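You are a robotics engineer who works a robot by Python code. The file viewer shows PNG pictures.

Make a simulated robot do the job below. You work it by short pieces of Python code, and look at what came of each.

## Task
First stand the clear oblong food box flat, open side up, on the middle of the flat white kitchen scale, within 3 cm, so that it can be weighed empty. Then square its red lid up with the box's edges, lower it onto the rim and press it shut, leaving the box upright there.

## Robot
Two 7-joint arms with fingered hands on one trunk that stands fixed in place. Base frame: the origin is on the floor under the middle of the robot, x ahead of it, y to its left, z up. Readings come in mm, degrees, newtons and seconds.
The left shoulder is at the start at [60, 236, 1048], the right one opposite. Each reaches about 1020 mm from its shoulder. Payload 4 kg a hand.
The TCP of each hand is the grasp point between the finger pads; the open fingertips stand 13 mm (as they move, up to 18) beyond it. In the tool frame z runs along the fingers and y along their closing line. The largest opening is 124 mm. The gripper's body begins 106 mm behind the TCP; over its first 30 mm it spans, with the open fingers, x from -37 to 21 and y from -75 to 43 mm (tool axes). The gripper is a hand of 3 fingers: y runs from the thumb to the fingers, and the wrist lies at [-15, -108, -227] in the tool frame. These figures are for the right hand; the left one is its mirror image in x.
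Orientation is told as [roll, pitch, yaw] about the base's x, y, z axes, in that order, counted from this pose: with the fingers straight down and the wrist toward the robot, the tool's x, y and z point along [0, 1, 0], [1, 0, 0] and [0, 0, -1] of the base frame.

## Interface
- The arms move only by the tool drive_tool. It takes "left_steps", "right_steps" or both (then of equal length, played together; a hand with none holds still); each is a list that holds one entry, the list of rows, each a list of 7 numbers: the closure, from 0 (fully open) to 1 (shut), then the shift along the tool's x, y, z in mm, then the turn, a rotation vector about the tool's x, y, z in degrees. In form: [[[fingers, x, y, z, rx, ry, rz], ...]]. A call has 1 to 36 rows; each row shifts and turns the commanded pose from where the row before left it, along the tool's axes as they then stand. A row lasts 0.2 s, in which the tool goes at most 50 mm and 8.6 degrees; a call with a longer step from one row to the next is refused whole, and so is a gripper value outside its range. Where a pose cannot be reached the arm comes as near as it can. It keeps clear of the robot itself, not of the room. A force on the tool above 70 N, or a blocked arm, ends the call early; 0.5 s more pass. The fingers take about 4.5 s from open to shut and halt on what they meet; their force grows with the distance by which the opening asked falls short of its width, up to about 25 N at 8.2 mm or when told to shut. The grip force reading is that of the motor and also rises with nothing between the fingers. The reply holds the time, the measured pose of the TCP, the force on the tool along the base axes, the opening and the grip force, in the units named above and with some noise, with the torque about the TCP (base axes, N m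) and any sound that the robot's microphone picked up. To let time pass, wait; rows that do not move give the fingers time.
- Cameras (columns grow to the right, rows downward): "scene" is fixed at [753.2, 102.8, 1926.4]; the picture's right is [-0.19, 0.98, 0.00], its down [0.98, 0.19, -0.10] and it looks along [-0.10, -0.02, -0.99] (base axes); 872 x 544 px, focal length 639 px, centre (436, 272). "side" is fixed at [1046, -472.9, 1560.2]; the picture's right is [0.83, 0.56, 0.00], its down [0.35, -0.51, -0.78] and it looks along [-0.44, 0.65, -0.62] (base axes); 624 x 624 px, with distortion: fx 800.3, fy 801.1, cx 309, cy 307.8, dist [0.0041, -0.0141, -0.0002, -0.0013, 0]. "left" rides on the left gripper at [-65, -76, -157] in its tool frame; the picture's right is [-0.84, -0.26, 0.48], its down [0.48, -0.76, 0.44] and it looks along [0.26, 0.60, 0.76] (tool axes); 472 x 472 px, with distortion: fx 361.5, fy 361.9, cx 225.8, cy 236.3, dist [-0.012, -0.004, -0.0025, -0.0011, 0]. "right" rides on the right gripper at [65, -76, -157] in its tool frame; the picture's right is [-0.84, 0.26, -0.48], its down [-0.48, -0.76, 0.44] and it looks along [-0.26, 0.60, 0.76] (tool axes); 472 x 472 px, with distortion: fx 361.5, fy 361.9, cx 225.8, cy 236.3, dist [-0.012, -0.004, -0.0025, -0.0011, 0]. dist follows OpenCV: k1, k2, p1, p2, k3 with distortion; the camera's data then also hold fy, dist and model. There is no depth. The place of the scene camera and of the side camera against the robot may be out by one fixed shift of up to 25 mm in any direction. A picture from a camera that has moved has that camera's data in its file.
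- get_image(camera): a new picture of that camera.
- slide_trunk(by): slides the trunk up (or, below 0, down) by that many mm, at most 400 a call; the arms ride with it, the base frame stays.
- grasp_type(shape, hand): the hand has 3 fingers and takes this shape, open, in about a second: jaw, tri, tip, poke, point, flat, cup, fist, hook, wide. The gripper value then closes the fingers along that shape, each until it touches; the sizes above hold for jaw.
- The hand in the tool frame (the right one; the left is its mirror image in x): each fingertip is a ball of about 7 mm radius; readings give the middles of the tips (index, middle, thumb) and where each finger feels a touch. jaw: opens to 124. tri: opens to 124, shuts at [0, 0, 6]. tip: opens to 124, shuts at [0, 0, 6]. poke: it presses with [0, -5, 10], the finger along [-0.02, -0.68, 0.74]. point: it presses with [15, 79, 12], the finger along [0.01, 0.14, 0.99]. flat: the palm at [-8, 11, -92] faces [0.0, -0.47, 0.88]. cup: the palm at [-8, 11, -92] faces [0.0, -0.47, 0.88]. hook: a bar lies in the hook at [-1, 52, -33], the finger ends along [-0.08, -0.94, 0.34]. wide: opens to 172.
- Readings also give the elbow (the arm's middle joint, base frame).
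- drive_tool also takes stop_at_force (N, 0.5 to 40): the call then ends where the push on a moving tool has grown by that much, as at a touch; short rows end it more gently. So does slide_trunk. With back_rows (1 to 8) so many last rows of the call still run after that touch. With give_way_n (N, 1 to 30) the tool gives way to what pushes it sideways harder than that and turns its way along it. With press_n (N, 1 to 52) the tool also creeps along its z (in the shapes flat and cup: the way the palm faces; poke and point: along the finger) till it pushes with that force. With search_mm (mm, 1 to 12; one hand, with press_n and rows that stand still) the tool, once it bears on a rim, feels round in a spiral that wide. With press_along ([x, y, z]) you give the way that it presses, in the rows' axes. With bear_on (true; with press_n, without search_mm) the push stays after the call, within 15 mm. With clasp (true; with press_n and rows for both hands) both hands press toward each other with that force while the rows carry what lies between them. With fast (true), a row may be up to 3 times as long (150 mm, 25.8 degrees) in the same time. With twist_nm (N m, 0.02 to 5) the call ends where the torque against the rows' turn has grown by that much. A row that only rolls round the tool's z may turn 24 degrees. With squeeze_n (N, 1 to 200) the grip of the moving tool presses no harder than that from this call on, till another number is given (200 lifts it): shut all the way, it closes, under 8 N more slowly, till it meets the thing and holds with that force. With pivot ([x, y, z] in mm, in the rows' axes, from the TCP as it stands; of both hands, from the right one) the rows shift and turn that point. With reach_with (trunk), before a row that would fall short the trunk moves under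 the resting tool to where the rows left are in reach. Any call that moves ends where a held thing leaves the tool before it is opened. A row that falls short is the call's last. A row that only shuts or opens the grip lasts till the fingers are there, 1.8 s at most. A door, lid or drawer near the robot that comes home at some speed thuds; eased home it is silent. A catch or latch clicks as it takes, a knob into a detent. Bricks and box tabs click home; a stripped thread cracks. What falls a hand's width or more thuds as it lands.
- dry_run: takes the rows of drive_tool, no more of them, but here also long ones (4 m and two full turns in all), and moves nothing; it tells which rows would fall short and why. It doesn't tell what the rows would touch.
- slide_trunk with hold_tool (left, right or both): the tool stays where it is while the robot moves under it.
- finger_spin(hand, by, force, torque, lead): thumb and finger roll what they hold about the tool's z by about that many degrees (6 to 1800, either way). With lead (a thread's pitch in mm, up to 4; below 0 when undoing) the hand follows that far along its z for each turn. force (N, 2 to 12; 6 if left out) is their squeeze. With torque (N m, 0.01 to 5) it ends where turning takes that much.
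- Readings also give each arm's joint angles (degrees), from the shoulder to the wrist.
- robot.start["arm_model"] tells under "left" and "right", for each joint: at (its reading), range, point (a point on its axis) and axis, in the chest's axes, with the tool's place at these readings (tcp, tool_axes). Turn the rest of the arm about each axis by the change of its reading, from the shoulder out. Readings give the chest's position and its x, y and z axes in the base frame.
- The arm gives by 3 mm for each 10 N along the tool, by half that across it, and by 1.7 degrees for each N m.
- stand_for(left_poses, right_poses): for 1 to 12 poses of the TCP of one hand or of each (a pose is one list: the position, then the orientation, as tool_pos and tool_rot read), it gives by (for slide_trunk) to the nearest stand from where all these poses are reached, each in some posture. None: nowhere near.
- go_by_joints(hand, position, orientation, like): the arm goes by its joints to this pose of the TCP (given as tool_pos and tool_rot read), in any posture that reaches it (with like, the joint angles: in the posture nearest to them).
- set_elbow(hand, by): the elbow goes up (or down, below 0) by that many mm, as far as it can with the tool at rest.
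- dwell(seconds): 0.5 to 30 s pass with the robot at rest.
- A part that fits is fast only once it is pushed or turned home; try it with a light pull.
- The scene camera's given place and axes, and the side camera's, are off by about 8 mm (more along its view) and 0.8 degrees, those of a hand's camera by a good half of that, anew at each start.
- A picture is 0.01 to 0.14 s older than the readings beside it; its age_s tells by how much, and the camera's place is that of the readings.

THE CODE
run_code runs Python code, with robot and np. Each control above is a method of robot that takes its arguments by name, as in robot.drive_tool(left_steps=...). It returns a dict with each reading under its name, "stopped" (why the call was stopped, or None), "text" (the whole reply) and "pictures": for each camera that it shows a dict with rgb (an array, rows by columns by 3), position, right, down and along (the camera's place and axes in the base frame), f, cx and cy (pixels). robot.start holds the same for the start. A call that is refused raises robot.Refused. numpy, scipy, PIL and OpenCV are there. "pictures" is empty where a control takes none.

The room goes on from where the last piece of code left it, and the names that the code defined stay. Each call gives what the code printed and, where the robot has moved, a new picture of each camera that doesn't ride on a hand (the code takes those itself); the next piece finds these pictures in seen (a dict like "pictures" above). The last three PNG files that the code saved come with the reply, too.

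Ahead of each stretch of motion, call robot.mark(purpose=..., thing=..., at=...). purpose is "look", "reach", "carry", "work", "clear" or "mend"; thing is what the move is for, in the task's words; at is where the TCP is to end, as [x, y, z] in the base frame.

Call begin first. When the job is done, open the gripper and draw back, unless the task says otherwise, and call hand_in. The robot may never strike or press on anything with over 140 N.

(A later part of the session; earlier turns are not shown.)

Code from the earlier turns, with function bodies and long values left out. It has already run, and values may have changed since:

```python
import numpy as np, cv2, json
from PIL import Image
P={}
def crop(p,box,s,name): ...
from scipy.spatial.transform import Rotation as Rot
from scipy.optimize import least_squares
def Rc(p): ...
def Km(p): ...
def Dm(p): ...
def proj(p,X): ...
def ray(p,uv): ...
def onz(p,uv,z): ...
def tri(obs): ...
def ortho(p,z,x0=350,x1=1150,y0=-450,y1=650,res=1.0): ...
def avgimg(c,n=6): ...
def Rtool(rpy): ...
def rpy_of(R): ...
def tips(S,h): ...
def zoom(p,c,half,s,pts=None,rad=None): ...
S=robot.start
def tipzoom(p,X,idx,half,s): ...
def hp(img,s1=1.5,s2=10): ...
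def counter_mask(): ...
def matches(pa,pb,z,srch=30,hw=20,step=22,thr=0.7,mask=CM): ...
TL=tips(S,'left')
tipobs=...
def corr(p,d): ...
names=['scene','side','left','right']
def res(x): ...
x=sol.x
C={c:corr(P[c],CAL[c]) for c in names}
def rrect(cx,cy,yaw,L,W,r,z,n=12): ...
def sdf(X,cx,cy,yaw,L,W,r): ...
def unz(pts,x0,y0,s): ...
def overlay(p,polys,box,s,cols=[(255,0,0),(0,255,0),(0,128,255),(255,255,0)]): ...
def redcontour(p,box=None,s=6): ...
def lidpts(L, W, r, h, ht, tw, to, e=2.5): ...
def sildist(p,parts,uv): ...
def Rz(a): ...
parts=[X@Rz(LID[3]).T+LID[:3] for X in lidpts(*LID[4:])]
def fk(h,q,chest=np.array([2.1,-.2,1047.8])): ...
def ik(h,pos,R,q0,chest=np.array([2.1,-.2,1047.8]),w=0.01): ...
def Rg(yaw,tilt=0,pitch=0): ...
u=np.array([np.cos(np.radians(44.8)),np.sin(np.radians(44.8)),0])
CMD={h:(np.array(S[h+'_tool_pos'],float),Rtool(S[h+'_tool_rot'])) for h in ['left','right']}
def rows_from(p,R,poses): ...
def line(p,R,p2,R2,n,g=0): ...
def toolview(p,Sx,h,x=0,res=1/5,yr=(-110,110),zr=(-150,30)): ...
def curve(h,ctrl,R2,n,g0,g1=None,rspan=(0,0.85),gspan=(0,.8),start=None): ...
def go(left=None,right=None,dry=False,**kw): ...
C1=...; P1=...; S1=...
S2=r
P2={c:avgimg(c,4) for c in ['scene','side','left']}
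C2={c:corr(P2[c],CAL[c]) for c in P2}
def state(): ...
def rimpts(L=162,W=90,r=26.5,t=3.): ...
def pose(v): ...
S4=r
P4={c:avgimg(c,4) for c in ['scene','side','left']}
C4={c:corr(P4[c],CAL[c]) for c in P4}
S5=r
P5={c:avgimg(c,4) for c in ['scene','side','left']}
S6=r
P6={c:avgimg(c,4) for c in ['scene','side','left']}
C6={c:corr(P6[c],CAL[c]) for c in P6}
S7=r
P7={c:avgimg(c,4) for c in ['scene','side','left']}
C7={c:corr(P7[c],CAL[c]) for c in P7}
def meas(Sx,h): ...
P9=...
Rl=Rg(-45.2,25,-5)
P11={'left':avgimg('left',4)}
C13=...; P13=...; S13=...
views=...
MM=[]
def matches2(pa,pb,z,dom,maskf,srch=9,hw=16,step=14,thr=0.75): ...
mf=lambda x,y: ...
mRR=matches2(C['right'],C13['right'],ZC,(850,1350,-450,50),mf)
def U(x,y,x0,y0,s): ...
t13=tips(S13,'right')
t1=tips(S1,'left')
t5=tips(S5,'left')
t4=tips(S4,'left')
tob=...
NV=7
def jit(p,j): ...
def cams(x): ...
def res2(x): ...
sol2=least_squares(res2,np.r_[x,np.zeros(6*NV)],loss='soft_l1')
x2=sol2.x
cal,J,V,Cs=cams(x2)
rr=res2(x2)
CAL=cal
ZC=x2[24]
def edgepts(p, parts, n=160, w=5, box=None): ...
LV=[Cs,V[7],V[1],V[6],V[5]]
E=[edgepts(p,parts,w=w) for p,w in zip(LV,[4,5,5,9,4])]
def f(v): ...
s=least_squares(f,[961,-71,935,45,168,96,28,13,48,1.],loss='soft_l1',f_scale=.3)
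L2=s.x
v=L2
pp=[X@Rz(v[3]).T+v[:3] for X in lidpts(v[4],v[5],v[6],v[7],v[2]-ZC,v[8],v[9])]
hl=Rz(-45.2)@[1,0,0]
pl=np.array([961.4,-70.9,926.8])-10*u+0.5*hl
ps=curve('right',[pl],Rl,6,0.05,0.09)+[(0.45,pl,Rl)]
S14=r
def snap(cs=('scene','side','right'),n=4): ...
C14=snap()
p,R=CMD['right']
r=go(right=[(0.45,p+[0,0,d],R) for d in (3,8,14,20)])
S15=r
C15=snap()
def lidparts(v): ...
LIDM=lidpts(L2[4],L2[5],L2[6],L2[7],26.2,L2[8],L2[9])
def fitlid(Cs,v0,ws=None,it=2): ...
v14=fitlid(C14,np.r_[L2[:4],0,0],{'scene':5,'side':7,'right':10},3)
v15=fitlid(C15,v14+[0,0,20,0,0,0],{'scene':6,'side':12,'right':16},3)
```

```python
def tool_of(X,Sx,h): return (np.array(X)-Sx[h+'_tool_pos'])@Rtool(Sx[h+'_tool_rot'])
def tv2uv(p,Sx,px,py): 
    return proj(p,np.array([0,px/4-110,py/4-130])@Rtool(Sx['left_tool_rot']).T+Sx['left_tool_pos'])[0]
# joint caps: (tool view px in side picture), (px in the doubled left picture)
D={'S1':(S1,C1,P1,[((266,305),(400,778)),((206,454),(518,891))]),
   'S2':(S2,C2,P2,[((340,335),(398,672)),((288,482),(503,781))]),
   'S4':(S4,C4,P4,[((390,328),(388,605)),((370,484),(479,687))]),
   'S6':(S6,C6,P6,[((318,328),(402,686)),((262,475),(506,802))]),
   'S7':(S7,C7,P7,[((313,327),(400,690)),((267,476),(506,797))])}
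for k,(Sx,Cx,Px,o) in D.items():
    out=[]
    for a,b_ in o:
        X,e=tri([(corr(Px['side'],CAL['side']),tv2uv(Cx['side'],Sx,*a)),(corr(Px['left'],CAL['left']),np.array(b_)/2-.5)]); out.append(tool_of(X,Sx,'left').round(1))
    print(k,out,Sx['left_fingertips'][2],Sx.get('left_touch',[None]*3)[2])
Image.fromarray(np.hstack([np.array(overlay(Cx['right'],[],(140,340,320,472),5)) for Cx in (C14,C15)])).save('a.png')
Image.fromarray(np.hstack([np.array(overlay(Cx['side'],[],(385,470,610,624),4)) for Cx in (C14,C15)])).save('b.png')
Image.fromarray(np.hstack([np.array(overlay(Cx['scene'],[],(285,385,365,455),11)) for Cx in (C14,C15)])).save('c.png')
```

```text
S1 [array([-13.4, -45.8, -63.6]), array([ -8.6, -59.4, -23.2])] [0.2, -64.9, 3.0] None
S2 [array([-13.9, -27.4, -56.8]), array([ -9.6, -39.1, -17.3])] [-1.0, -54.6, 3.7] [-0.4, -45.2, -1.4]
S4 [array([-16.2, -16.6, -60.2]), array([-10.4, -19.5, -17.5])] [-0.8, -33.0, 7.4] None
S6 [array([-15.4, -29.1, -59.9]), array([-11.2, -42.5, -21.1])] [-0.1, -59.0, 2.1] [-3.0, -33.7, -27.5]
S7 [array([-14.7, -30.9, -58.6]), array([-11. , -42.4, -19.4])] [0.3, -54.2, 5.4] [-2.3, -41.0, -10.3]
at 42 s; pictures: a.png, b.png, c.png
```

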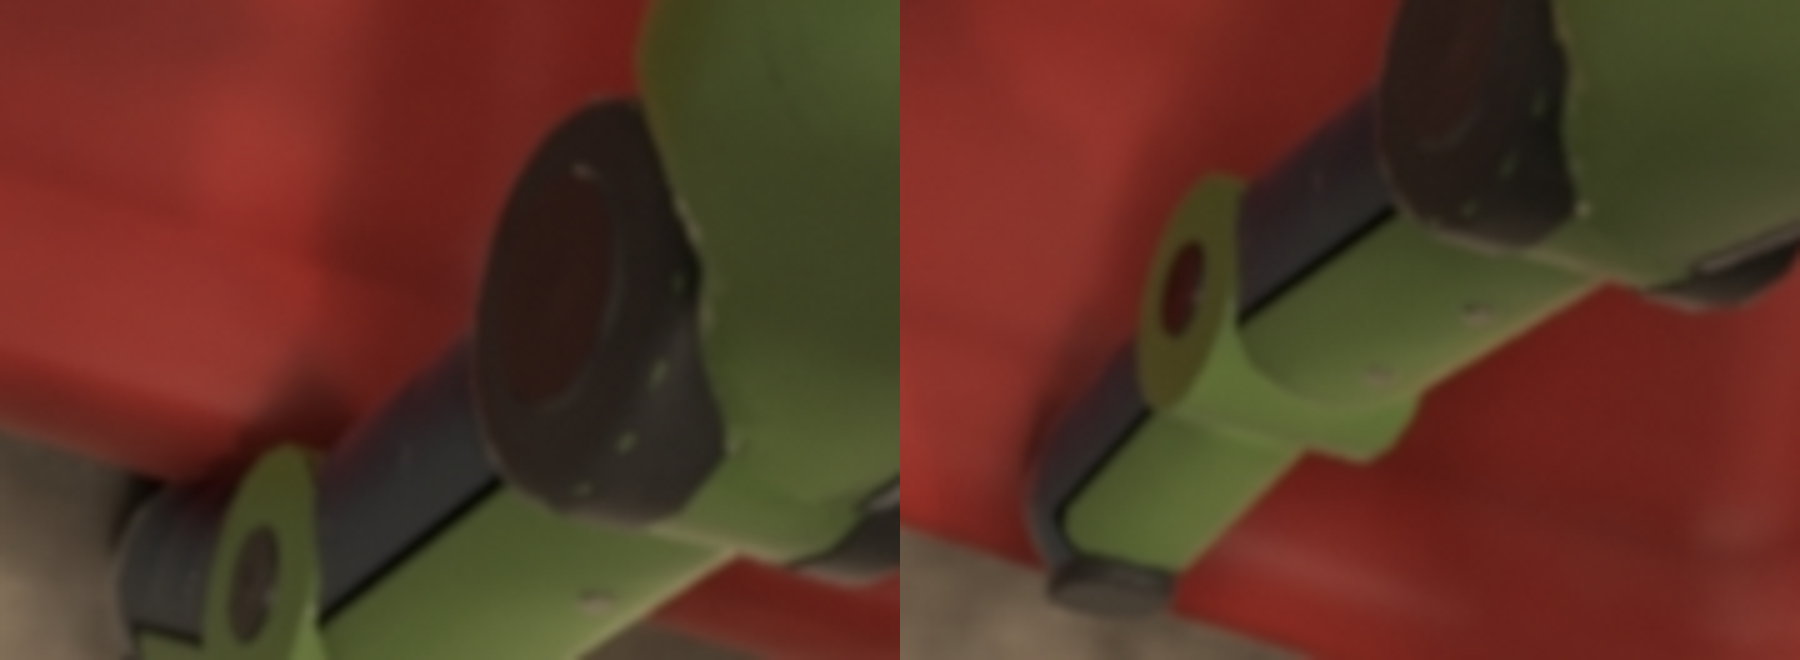

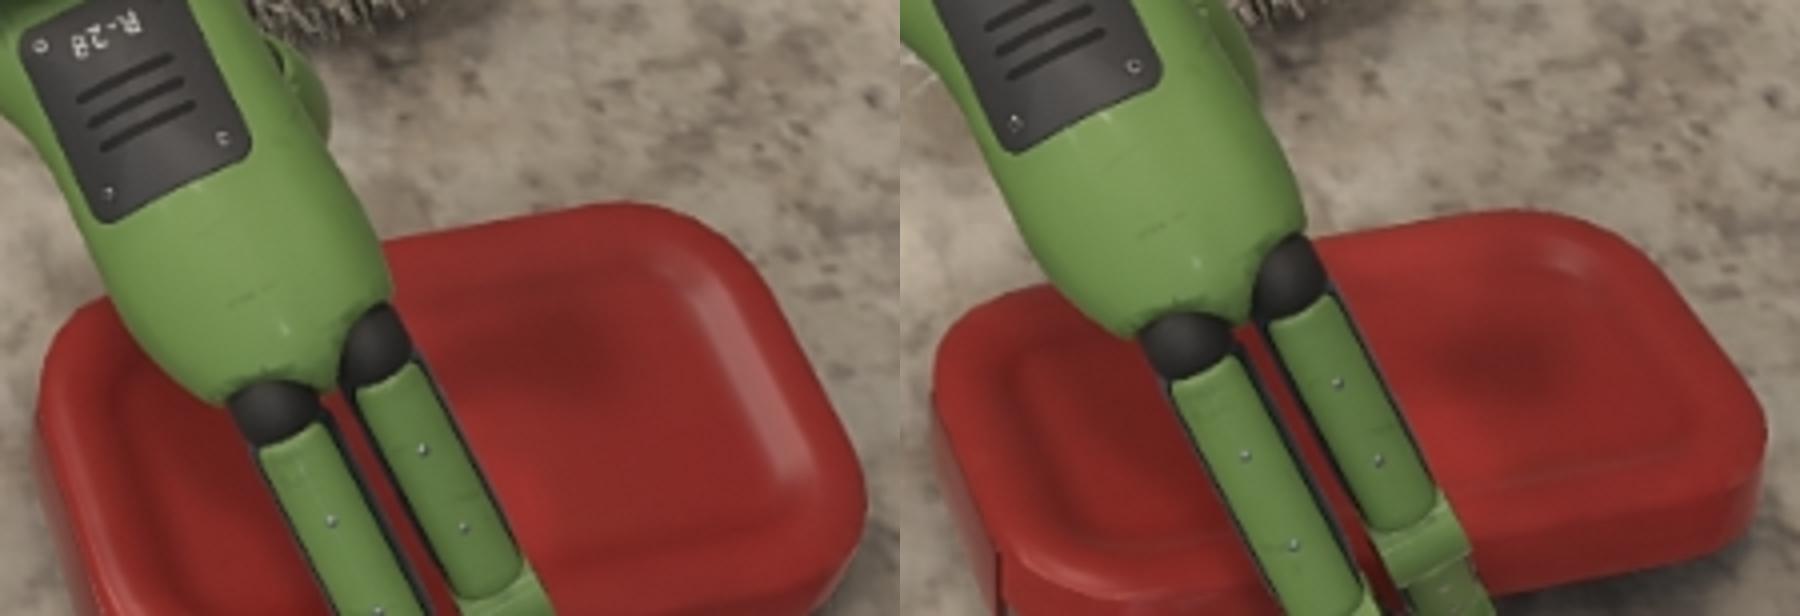

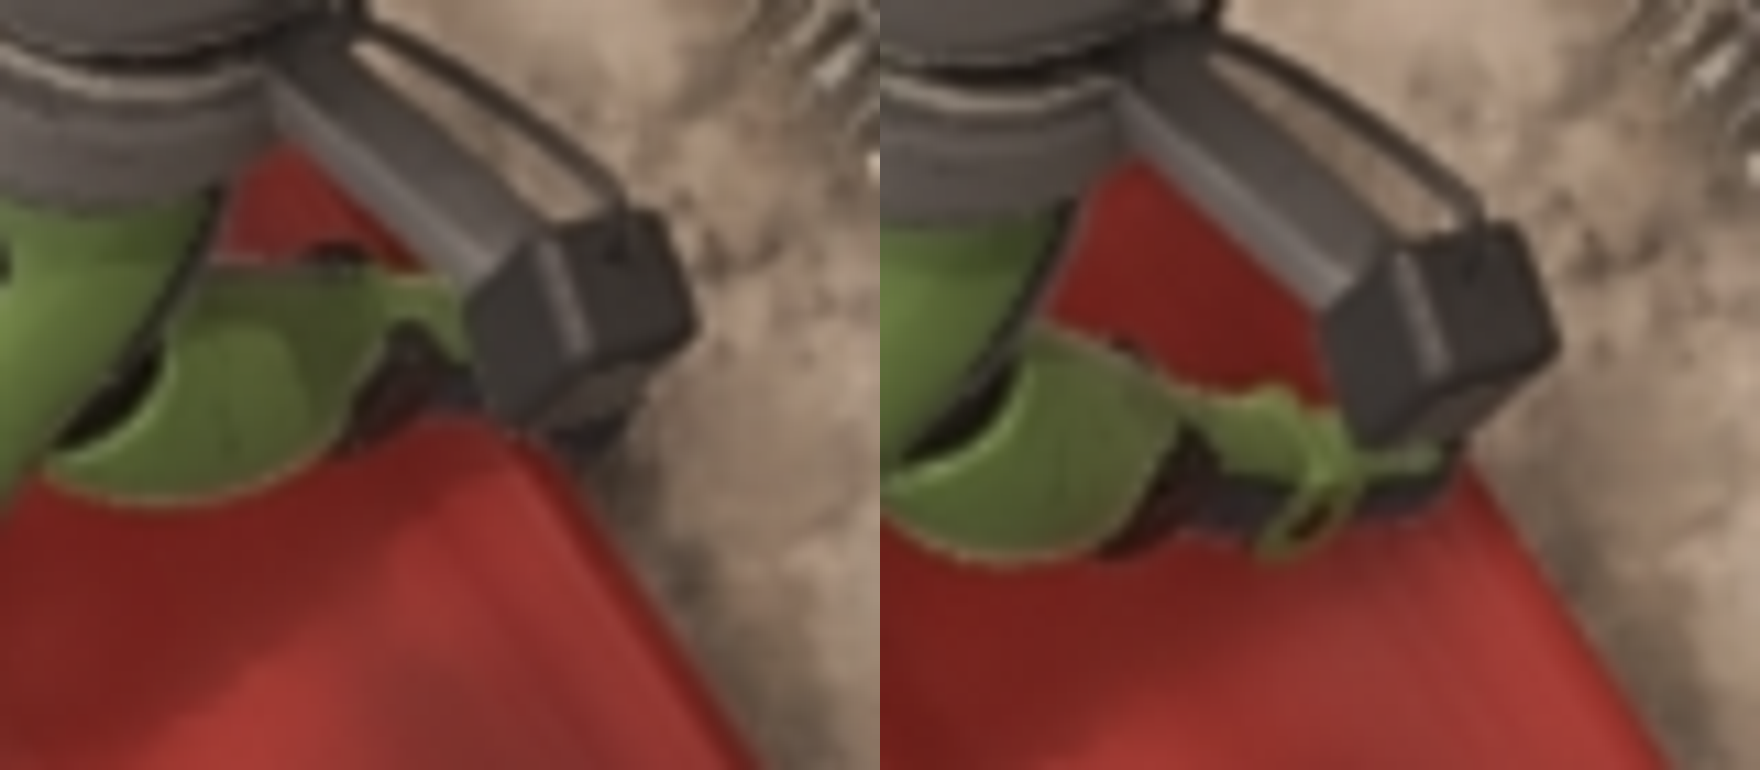

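```python
def onx(p,Sx,h,uv,xx):
    R=Rtool(Sx[h+'_tool_rot']); o=tool_of(p['position'],Sx,h); d=ray(p,uv)[0]@R; return (o+d*(xx-o[0])/d[0]).round(1)
C13={c:corr(P13[c],CAL[c]) for c in P13}
for k,Sx,p,m,i in [('S0',S,corr(P['right'],CAL['right']),(251,396),(188,458)),('S13',S13,C13['right'],(250,396),(190,463)),('S14',S14,C14['right'],U(550,280,140,340,5),U(255,585,140,340,5)),('S15',S15,C15['right'],(251,345.5),U(283,288,140,340,5))]:
    print(k,onx(p,Sx,'right',m,14),onx(p,Sx,'right',i,9.5),Sx['right_fingertips'][2])
Image.fromarray(np.hstack([np.array(overlay(p,[],(150,340,290,472),5)) for p in (P['right'],C13['right'],C14['right'])])).save('a.png')
Image.fromarray(np.hstack([np.array(overlay(p,[],(160,300,300,472),3)) for p in (P['left'],P5['left'],P11['left'],P1['left'],P9['left'])])).save('b.png')
for v,Sx in ((v14,S14),(v15,S15)):
    p,R=pose(v); print(((tips(Sx,'right')-p)@R).round(1).tolist(),((np.array(Sx['right_touch'])@Rtool(Sx['right_tool_rot']).T+Sx['right_tool_pos']-p)@R).round(1).tolist())
    print([X[:,2].min().round(1) for X in lidparts(v)])
```

```text
S0 [ 14.  -43.7 -60.8] [  9.5 -59.1 -20.8] [-0.1, -69.4, 2.3]
S13 [ 14.  -44.7 -61. ] [  9.5 -61.3 -24.9] [-1.0, -66.7, 2.4]
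S14 [ 14.  -41.8 -55.7] [  9.5 -57.4 -17.3] [-0.7, -56.4, 3.8]
S15 [ 14.  -28.9 -57.2] [  9.5 -39.  -16.1] [0.5, -51.2, 7.7]
[[-4.1, -51.7, -5.7], [-18.5, -52.4, -12.5], [-8.9, 55.0, -20.9]] [[-3.6, -46.7, -5.9], [-18.8, -47.6, -12.9], [-8.5, 51.9, -20.3]]
[np.float64(918.2), np.float64(909.7), np.float64(912.0)]
[[0.8, -54.3, -7.6], [-15.2, -54.6, -14.5], [-5.3, 41.0, 7.4]] [[-1.1, -48.3, -7.5], [-15.6, -48.3, -14.1], [-4.3, 40.6, 0.5]]
[np.float64(912.4), np.float64(910.7), np.float64(910.8)]
at 42 s; pictures: none, as the robot has not moved
```

View /workdir/runs/start0/a.png

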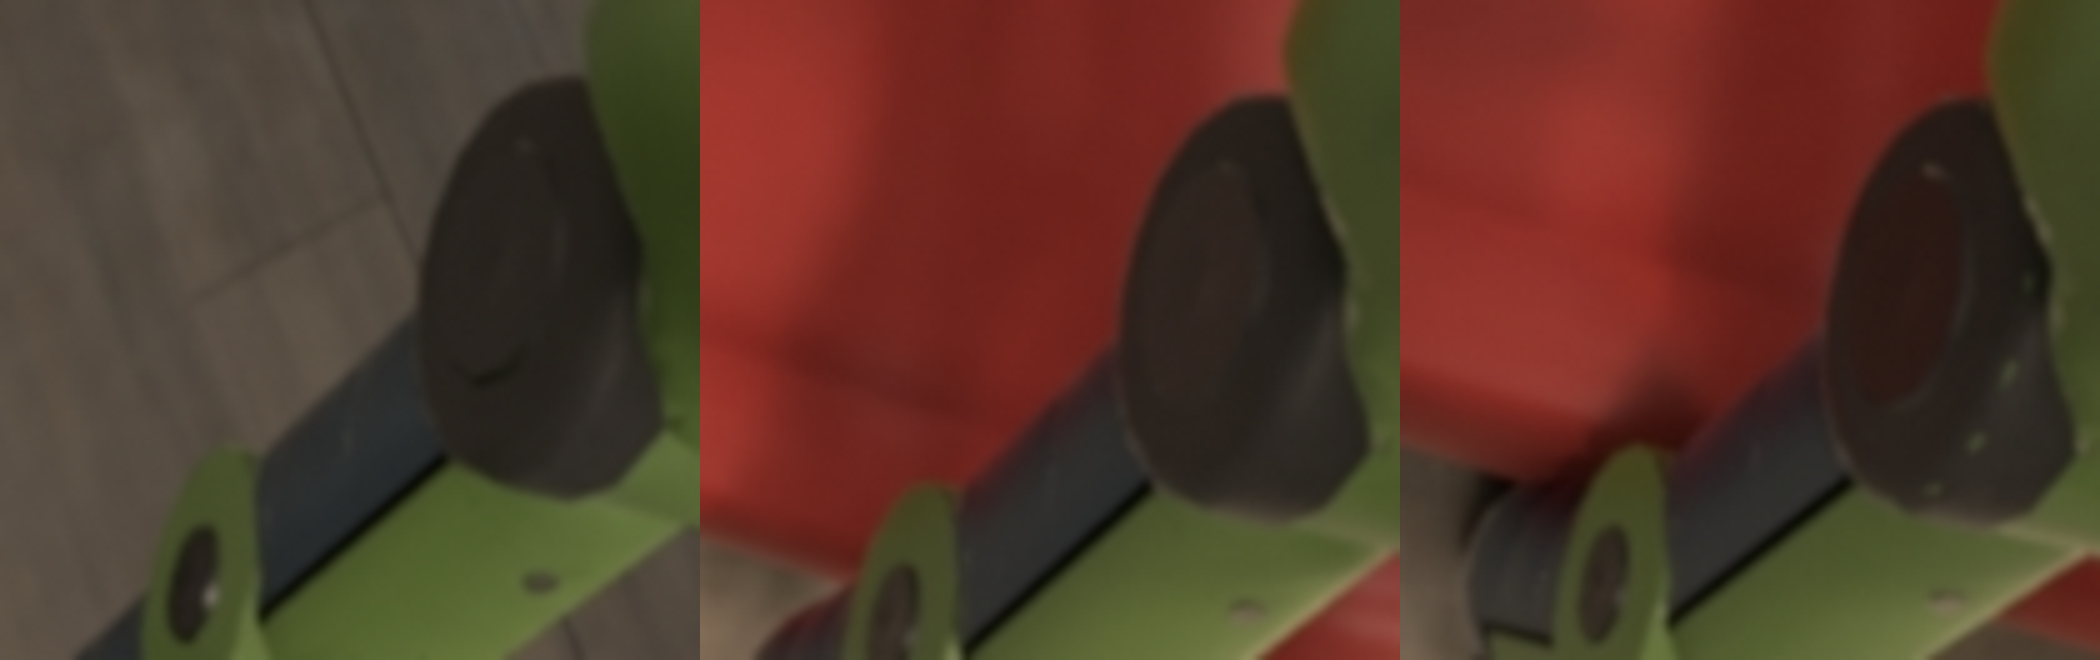

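View /workdir/runs/start0/b.png

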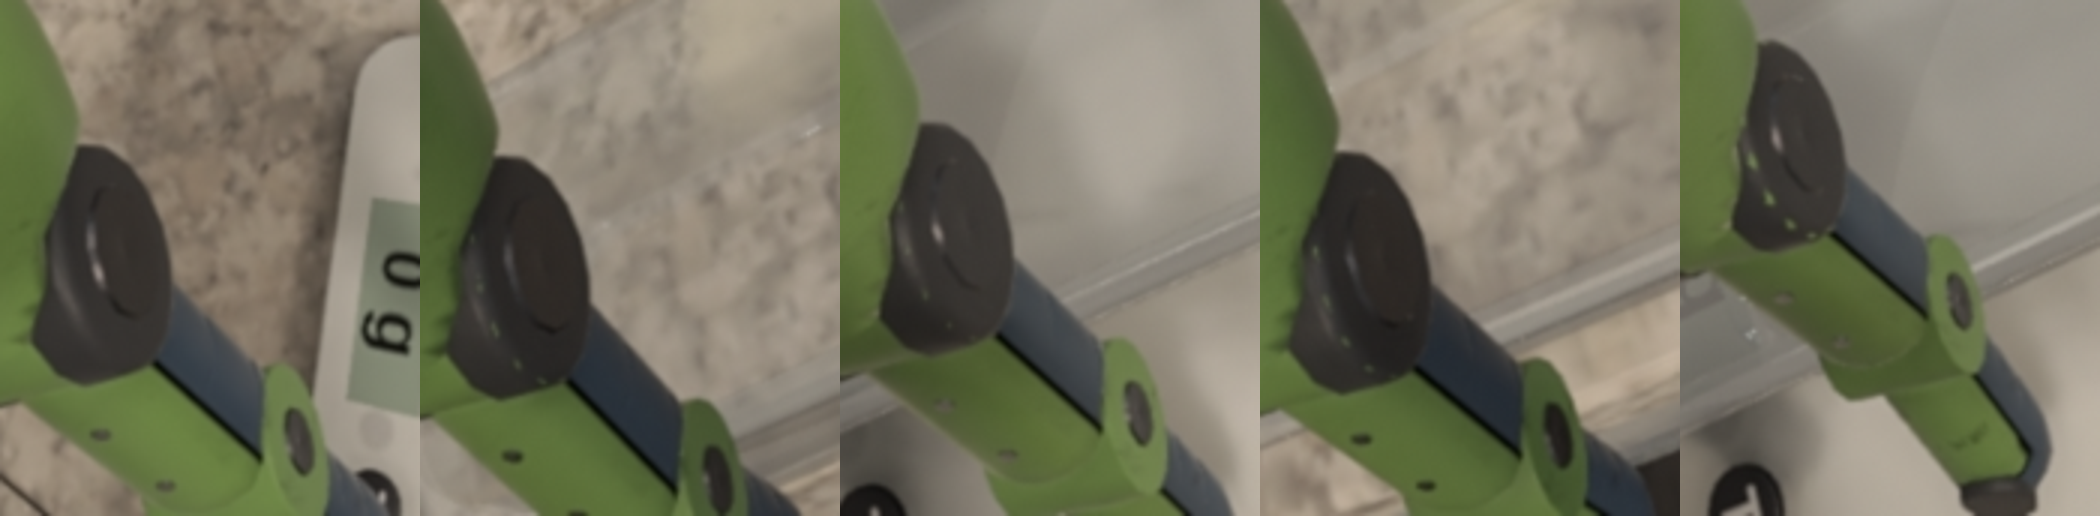

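```python
import io,contextlib
def goq(**k):
    with contextlib.redirect_stdout(io.StringIO()): r=go(**k)
    print('stopped',r['stopped'],'|',' | '.join(l for l in r['text'].split('\n') if not l.startswith(('left','trunk','chest','right_elbow','right joints','right_shape'))))
    return r
p,R=CMD['right']; up=p+[0,0,11]
robot.mark(purpose='mend',thing='red lid',at=[float(v) for v in up])
TH=[]
r=goq(right=[(1-88/124,p+[0,0,d],R) for d in (2,4,6,8,11)]); TH.append((r,snap(('right',),2)['right']))
for w in (91.5,95,98.5):
    r=goq(right=[(1-w/124,up,R)]); TH.append((r,snap(('right',),2)['right']))
Image.fromarray(np.hstack([np.array(overlay(p,[],(150,300,290,472),3)) for _,p in TH])).save('a.png')
S16=r;C16=snap()
v16=fitlid(C16,np.r_[L2[:4],0,0],{'scene':6,'side':9,'right':14},3)
overlay(C16['right'],lidparts(v16),(0,0,472,472),2).save('b.png')
```

```text
stopped None | t: 43.1 | right_tool_pos: [953.7, -79.0, 958.5] | right_tool_rot: [24.9, -5.1, -45.3] | right_wrist_force: [-0.8, -0.2, 0.3] | right_wrist_torque: [-0.04, 0.01, 0.02] | right_width: 87.2 | right_grip_force: 0.0 | right_fingertips: [[7.8, 51.0, 4.6], [-9.0, 50.3, 5.0], [0.2, -52.0, 3.3]] | right_joint angles: [-18.5, 69.2, -11.9, 38.0, -46.9, 42.3, 89.1]
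stopped None | t: 43.6 | right_tool_pos: [953.7, -79.0, 958.7] | right_tool_rot: [24.9, -5.1, -45.3] | right_wrist_force: [-0.4, 0.0, 0.8] | right_mean force: [-0.25, 0.23, -0.3] | right_wrist_torque: [-0.02, 0.02, -0.01] | right_width: 91.2 | right_grip_force: 0.1 | right_fingertips: [[7.9, 53.0, 4.6], [-9.5, 52.3, 4.5], [0.2, -53.0, 4.4]] | right_joint angles: [-18.5, 69.2, -11.9, 38.0, -46.9, 42.3, 89.1]
stopped None | t: 44.1 | right_tool_pos: [953.7, -79.0, 958.6] | right_tool_rot: [24.9, -5.1, -45.3] | right_wrist_force: [-0.2, 0.7, -0.2] | right_mean force: [-0.08, 0.32, -0.14] | right_wrist_torque: [-0.03, -0.01, 0.01] | right_width: 94.1 | right_grip_force: 0.0 | right_fingertips: [[7.9, 54.9, 4.4], [-9.1, 54.2, 5.2], [-0.2, -56.1, 5.5]] | right_joint angles: [-18.5, 69.2, -11.9, 38.0, -46.9, 42.3, 89.1]
stopped None | t: 45.0 | right_tool_pos: [953.7, -79.0, 958.6] | right_tool_rot: [24.9, -5.1, -45.3] | right_wrist_force: [0.0, -0.6, -0.2] | right_mean force: [-0.06, -0.02, 0.22] | right_wrist_torque: [-0.02, 0.04, 0.01] | right_width: 97.1 | right_grip_force: 0.0 | right_fingertips: [[8.5, 55.7, 5.1], [-9.1, 56.1, 5.1], [-0.2, -56.7, 3.7]] | right_joint angles: [-18.5, 69.2, -11.9, 38.0, -46.9, 42.3, 89.1]
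lid [960.54, -70.09, 937.85, 45.29, -0.01, 0.02] {'scene': 89, 'side': 81, 'right': 99} res 0.36
at 45 s; pictures: scene, side, a.png, b.png
```

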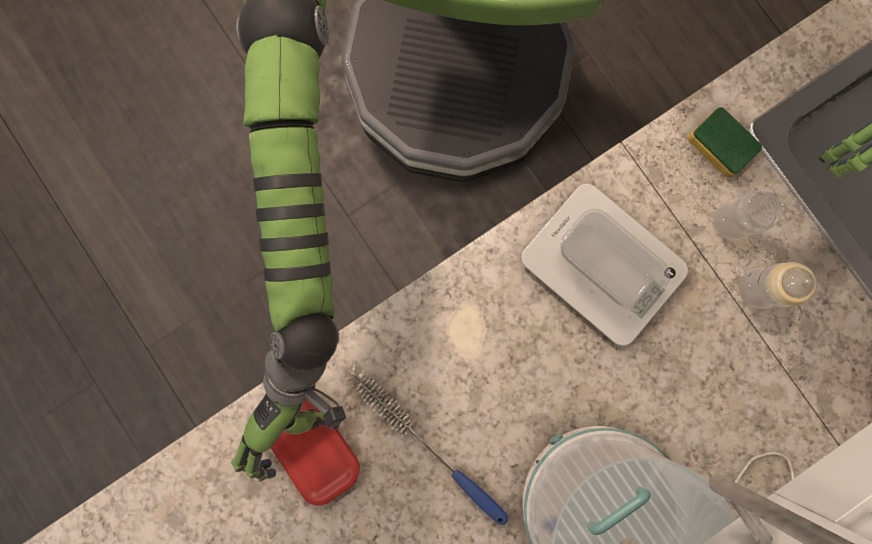

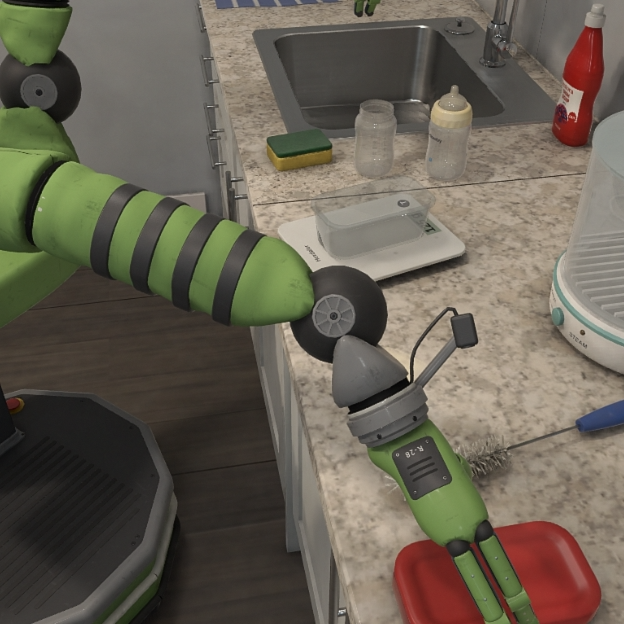

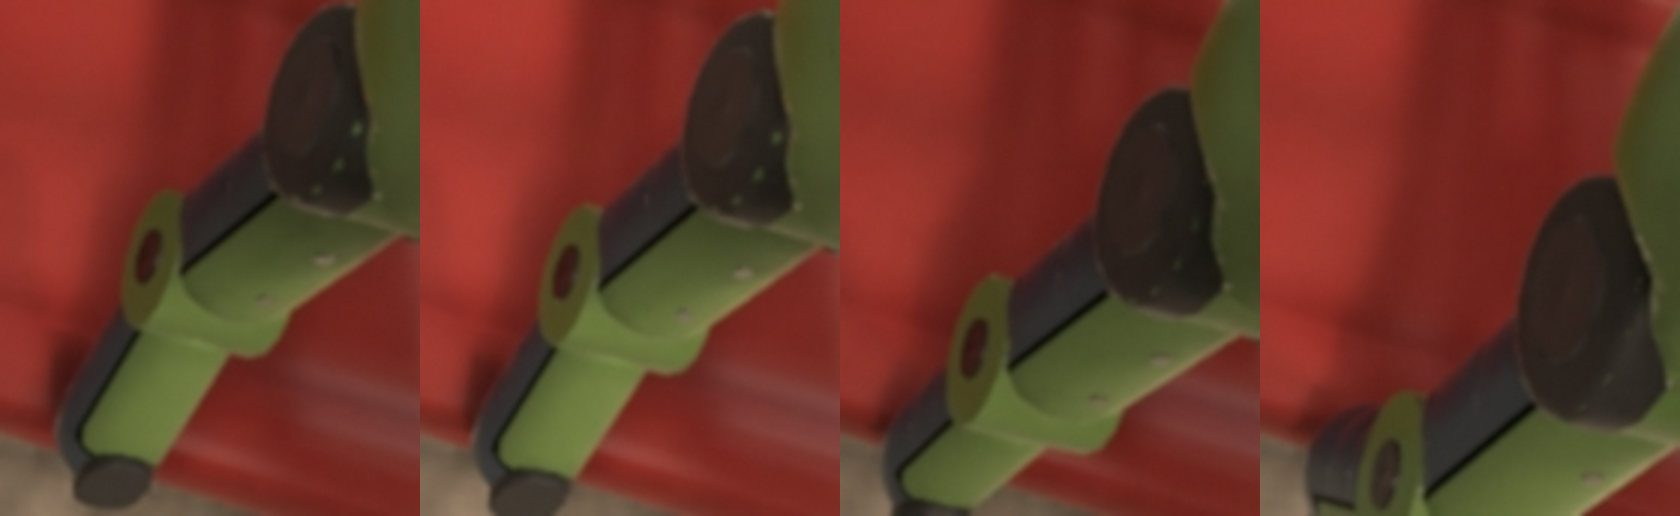

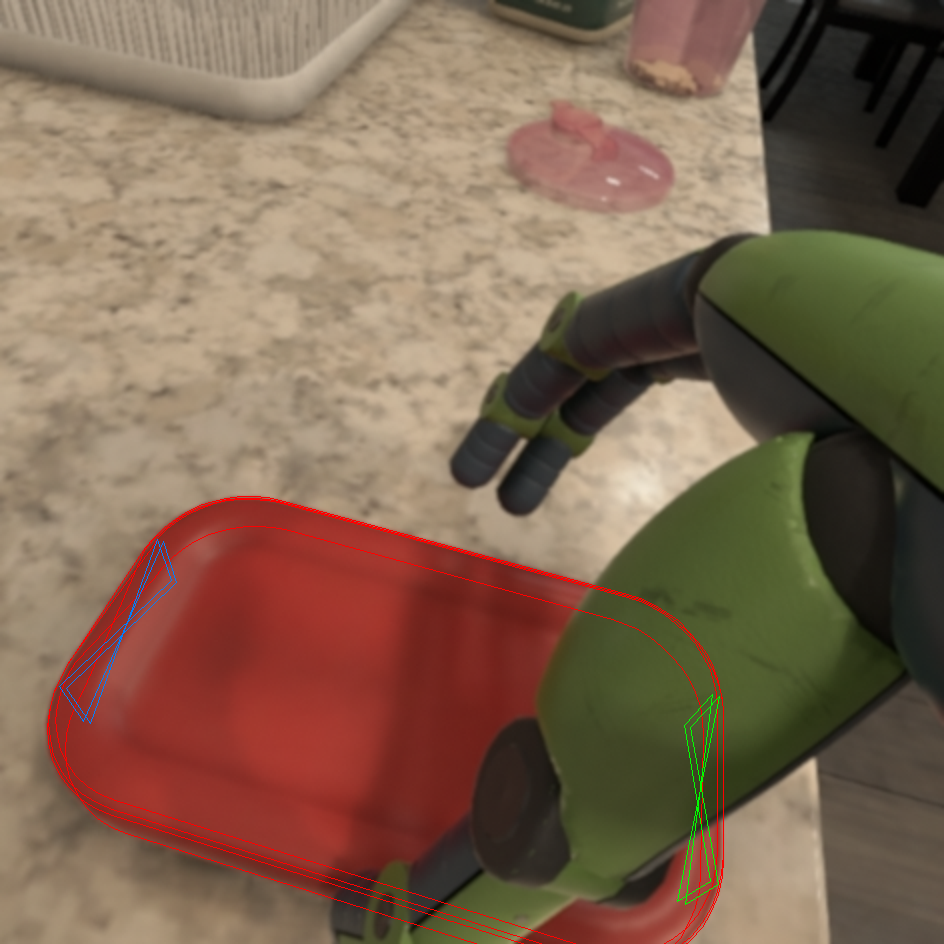

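```python
Rl=Rg(-44.9,25,-3.5)
pl=np.array([960.6,-70.1,928.3])-10*u
robot.mark(purpose='mend',thing='red lid',at=[float(v) for v in pl])
GL=1-95/124; go_=1-110/124
p,R=CMD['right']
ps=[(go_,p+[0,0,-1],R),(go_,p+[0,0,-2],R)]+curve('right',[pl],Rl,5,go_,start=(p+[0,0,-2],R))+[(GL,pl,Rl)]
r=go(right=ps,dry=True)
if 'every row is in reach' in r['text']:
    r=goq(right=ps,squeeze_n=14); S17=r; C17=snap()
    v17=fitlid(C17,v16,{'scene':5,'side':8,'right':12},3)
    overlay(C17['right'],lidparts(v17),(0,0,472,472),2).save('a.png')
    def inlid(Sx,v):
        p,R=pose(v); print('tips',((tips(Sx,'right')-p)@R).round(1).tolist())
        if 'right_touch' in Sx: print('touch',[None if t is None else ((np.array(t)@Rtool(Sx['right_tool_rot']).T+Sx['right_tool_pos']-p)@R).round(1).tolist() for t in Sx['right_touch']])
    inlid(S17,v17)
```

```text
right max step 7.5 0.5
every row is in reach
right fingertips at the last pose, as now bent (base frame): [[1000.0, -111.0, 931.0], [989.0, -122.0, 924.0], [914.0, -37.0, 922.0]]
stopped None | t: 48.9 | right_tool_pos: [952.6, -76.7, 931.6] | right_tool_rot: [25.0, -3.7, -44.6] | right_wrist_force: [-2.0, 0.7, 4.3] | right_wrist_torque: [0.13, 0.12, 0.09] | right_width: 93.7 | right_grip_force: 2.7 | right_fingertips: [[8.3, 54.5, 5.1], [-8.8, 54.7, 4.2], [0.6, -61.6, 2.4]] | right_touch: [[7.0, 48.9, 5.2], [-7.6, 48.3, 5.8], [0.4, -48.5, -8.2]] | right_joint angles: [-17.6, 70.2, -11.7, 39.2, -46.4, 40.1, 89.7]
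lid [960.92, -70.49, 937.7, 45.81, -0.8, 0.24] {'scene': 68, 'side': 69, 'right': 91} res 0.18
tips [[-0.9, -52.8, -4.4], [-16.8, -53.2, -10.9], [-8.2, 63.1, -11.1]]
touch [[-2.0, -47.3, -5.4], [-15.0, -46.9, -12.2], [-13.0, 50.6, -1.0]]
at 49 s; pictures: scene, side, a.png
```

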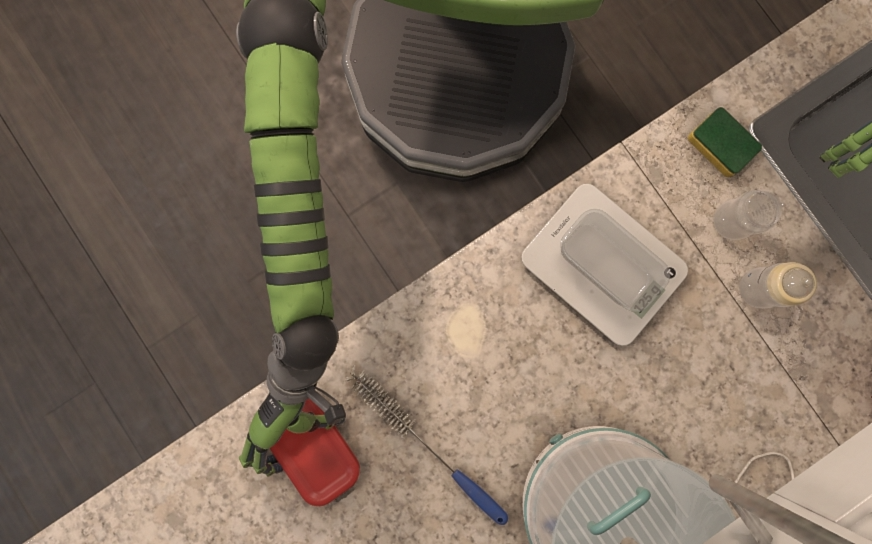

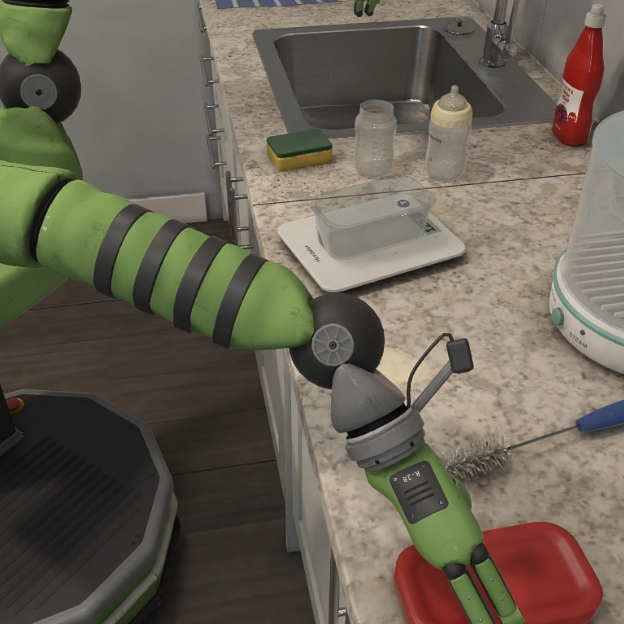

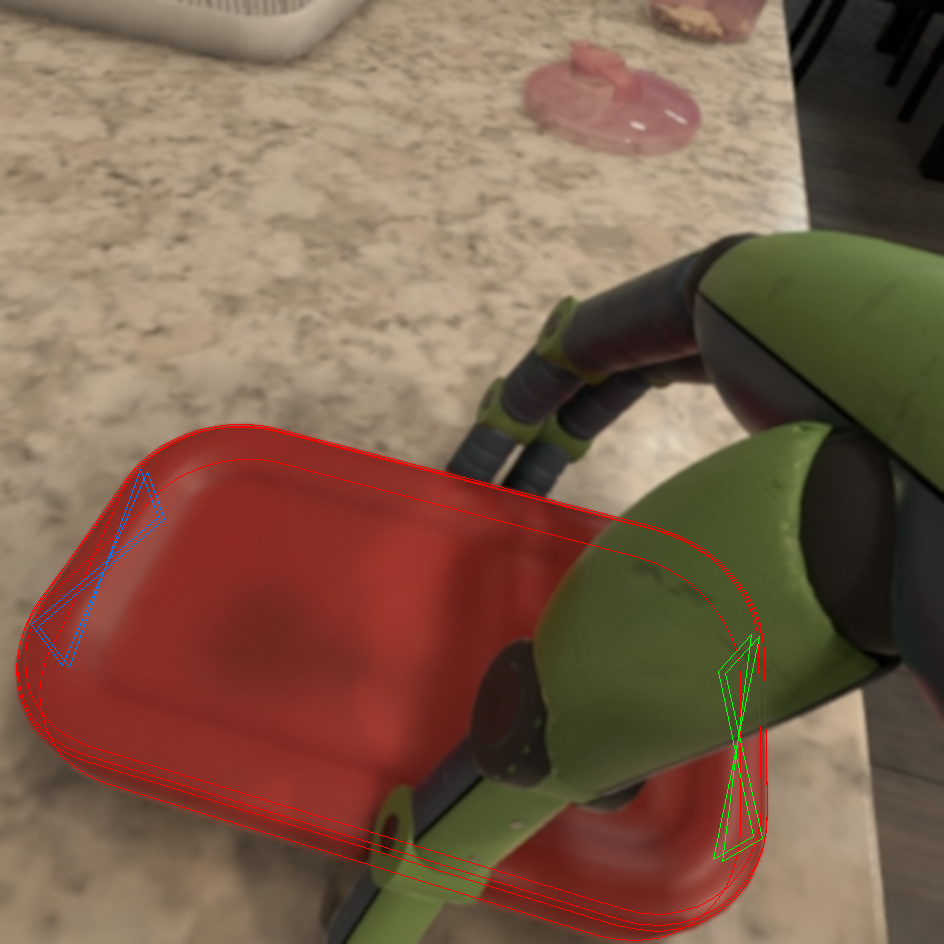

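```python
Rl=Rg(-44.3-15.5,29,-4)
pl=np.array([960.9,-70.5,927.8])-8*u+0.5*hl
GL=1-97.2/124; go_=1-113/124
p,R=CMD['right']
ps=[(go_,p,R)]+curve('right',[pl],Rl,5,go_)+[(GL,pl,Rl)]
r=go(right=ps+line(pl,Rl,pl+[0,0,20],Rl,2),dry=True)
print(ik('right',pl,Rl,np.array(S17['right_joint angles'])))
if 'every row is in reach' in r['text']:
    robot.mark(purpose='mend',thing='red lid',at=[float(v) for v in pl])
    r=goq(right=ps,squeeze_n=7.9); S18=r; C18=snap()
    v18=fitlid(C18,v17,{'scene':5,'side':8,'right':12},3)
    overlay(C18['right'],lidparts(v18),(0,0,472,472),2).save('a.png')
    inlid(S18,v18)
```

```text
right max step 10.0 4.9
every row is in reach
right fingertips at the last pose, as now bent (base frame): [[991.0, -119.0, 952.0], [978.0, -127.0, 944.0], [925.0, -23.0, 942.0]]
(array([-21.26251065,  75.06328028, -18.17408847,  34.17798431,
       -47.65298001,  48.16323747, 107.54105478]), np.float64(0.0007345358789051388))
stopped None | t: 53.2 | right_tool_pos: [956.3, -77.9, 928.9] | right_tool_rot: [28.7, -4.1, -59.9] | right_wrist_force: [-0.6, -1.3, 0.4] | right_wrist_torque: [0.02, 0.02, 0.01] | right_width: 100.5 | right_grip_force: 7.9 | right_fingertips: [[8.3, 54.5, 5.1], [-9.9, 57.6, 4.7], [0.5, -57.2, 4.1]] | right_touch: [[7.0, 49.1, 4.5], [-9.7, 52.2, 3.5], [0.8, -51.6, 5.0]] | right_joint angles: [-21.7, 74.3, -19.3, 35.6, -47.0, 47.6, 107.8]
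lid [960.96, -75.83, 938.34, 46.66, 3.21, -0.13] {'scene': 55, 'side': 64, 'right': 81} res 0.7
tips [[-10.9, -53.2, -3.0], [-27.4, -52.6, -11.2], [13.8, 54.7, -20.0]]
touch [[-10.7, -47.7, -3.8], [-26.3, -47.2, -10.7], [12.8, 49.1, -19.9]]
at 53 s; pictures: scene, side, a.png
```

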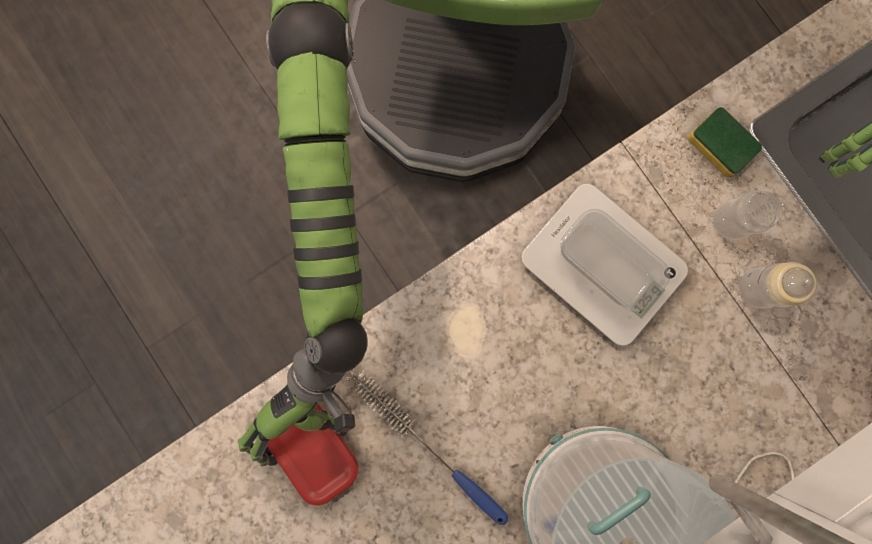

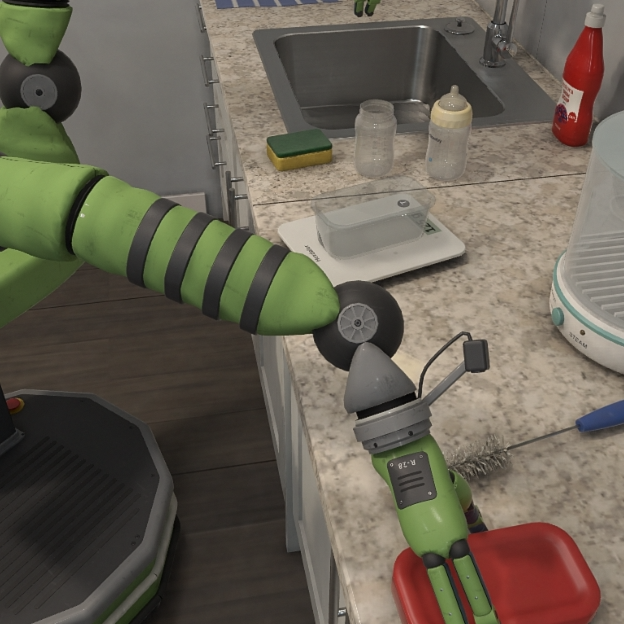

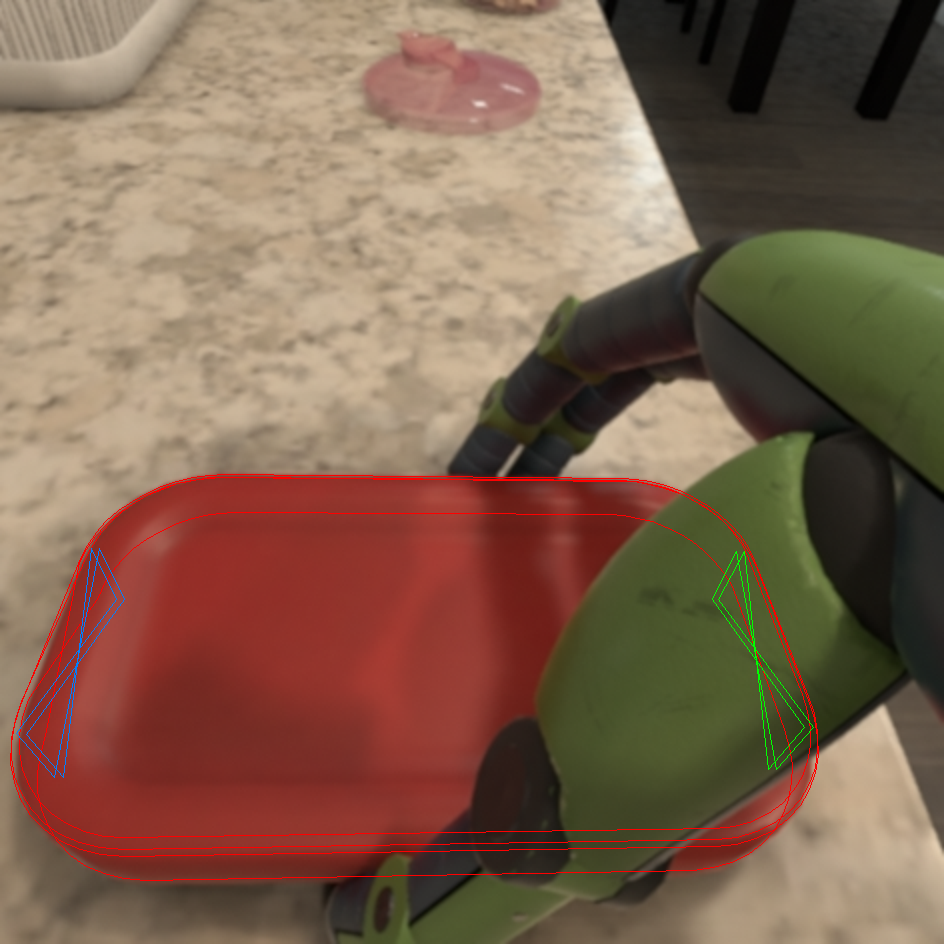

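```python
robot.mark(purpose='carry',thing='red lid',at=[592.,320.,988.])
p,R=CMD['right']
r=goq(right=[(GL,p+[0,0,d],R) for d in (3,8,14,20)]); S19=r; C19=snap()
v19=fitlid(C19,v18+[0,0,20,0,0,0],{'scene':6,'side':10,'right':14},3)
overlay(C19['right'],lidparts(v19),(0,0,472,472),2).save('a.png')
overlay(C19['scene'],lidparts(v19),(220,375,375,520),6).save('b.png')
overlay(C19['side'],lidparts(v19),(385,470,624,624),5).save('c.png')
inlid(S19,v19)
```

```text
stopped None | t: 54.7 | right_tool_pos: [955.8, -78.0, 947.8] | right_tool_rot: [28.7, -4.1, -59.9] | right_wrist_force: [-0.5, 0.8, -0.4] | right_wrist_torque: [0.03, -0.01, 0.0] | right_width: 98.1 | right_grip_force: 5.1 | right_fingertips: [[7.7, 55.4, 4.9], [-8.9, 58.9, 4.0], [0.0, -55.8, 3.2]] | right_touch: [[7.1, 49.8, 3.3], [-10.6, 53.3, 4.0], [1.0, -51.0, 4.2]] | right_joint angles: [-21.8, 73.5, -18.6, 34.0, -46.3, 49.4, 105.8]
lid [961.36, -74.36, 958.57, 46.5, 1.26, -2.53] {'scene': 80, 'side': 84, 'right': 99} res 0.35
tips [[-13.7, -54.2, -5.6], [-29.5, -54.0, -11.9], [9.9, 53.9, -19.2]]
touch [[-13.3, -48.4, -5.1], [-29.4, -48.3, -13.2], [9.8, 48.9, -19.1]]
at 55 s; pictures: scene, side, a.png, b.png, c.png
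```

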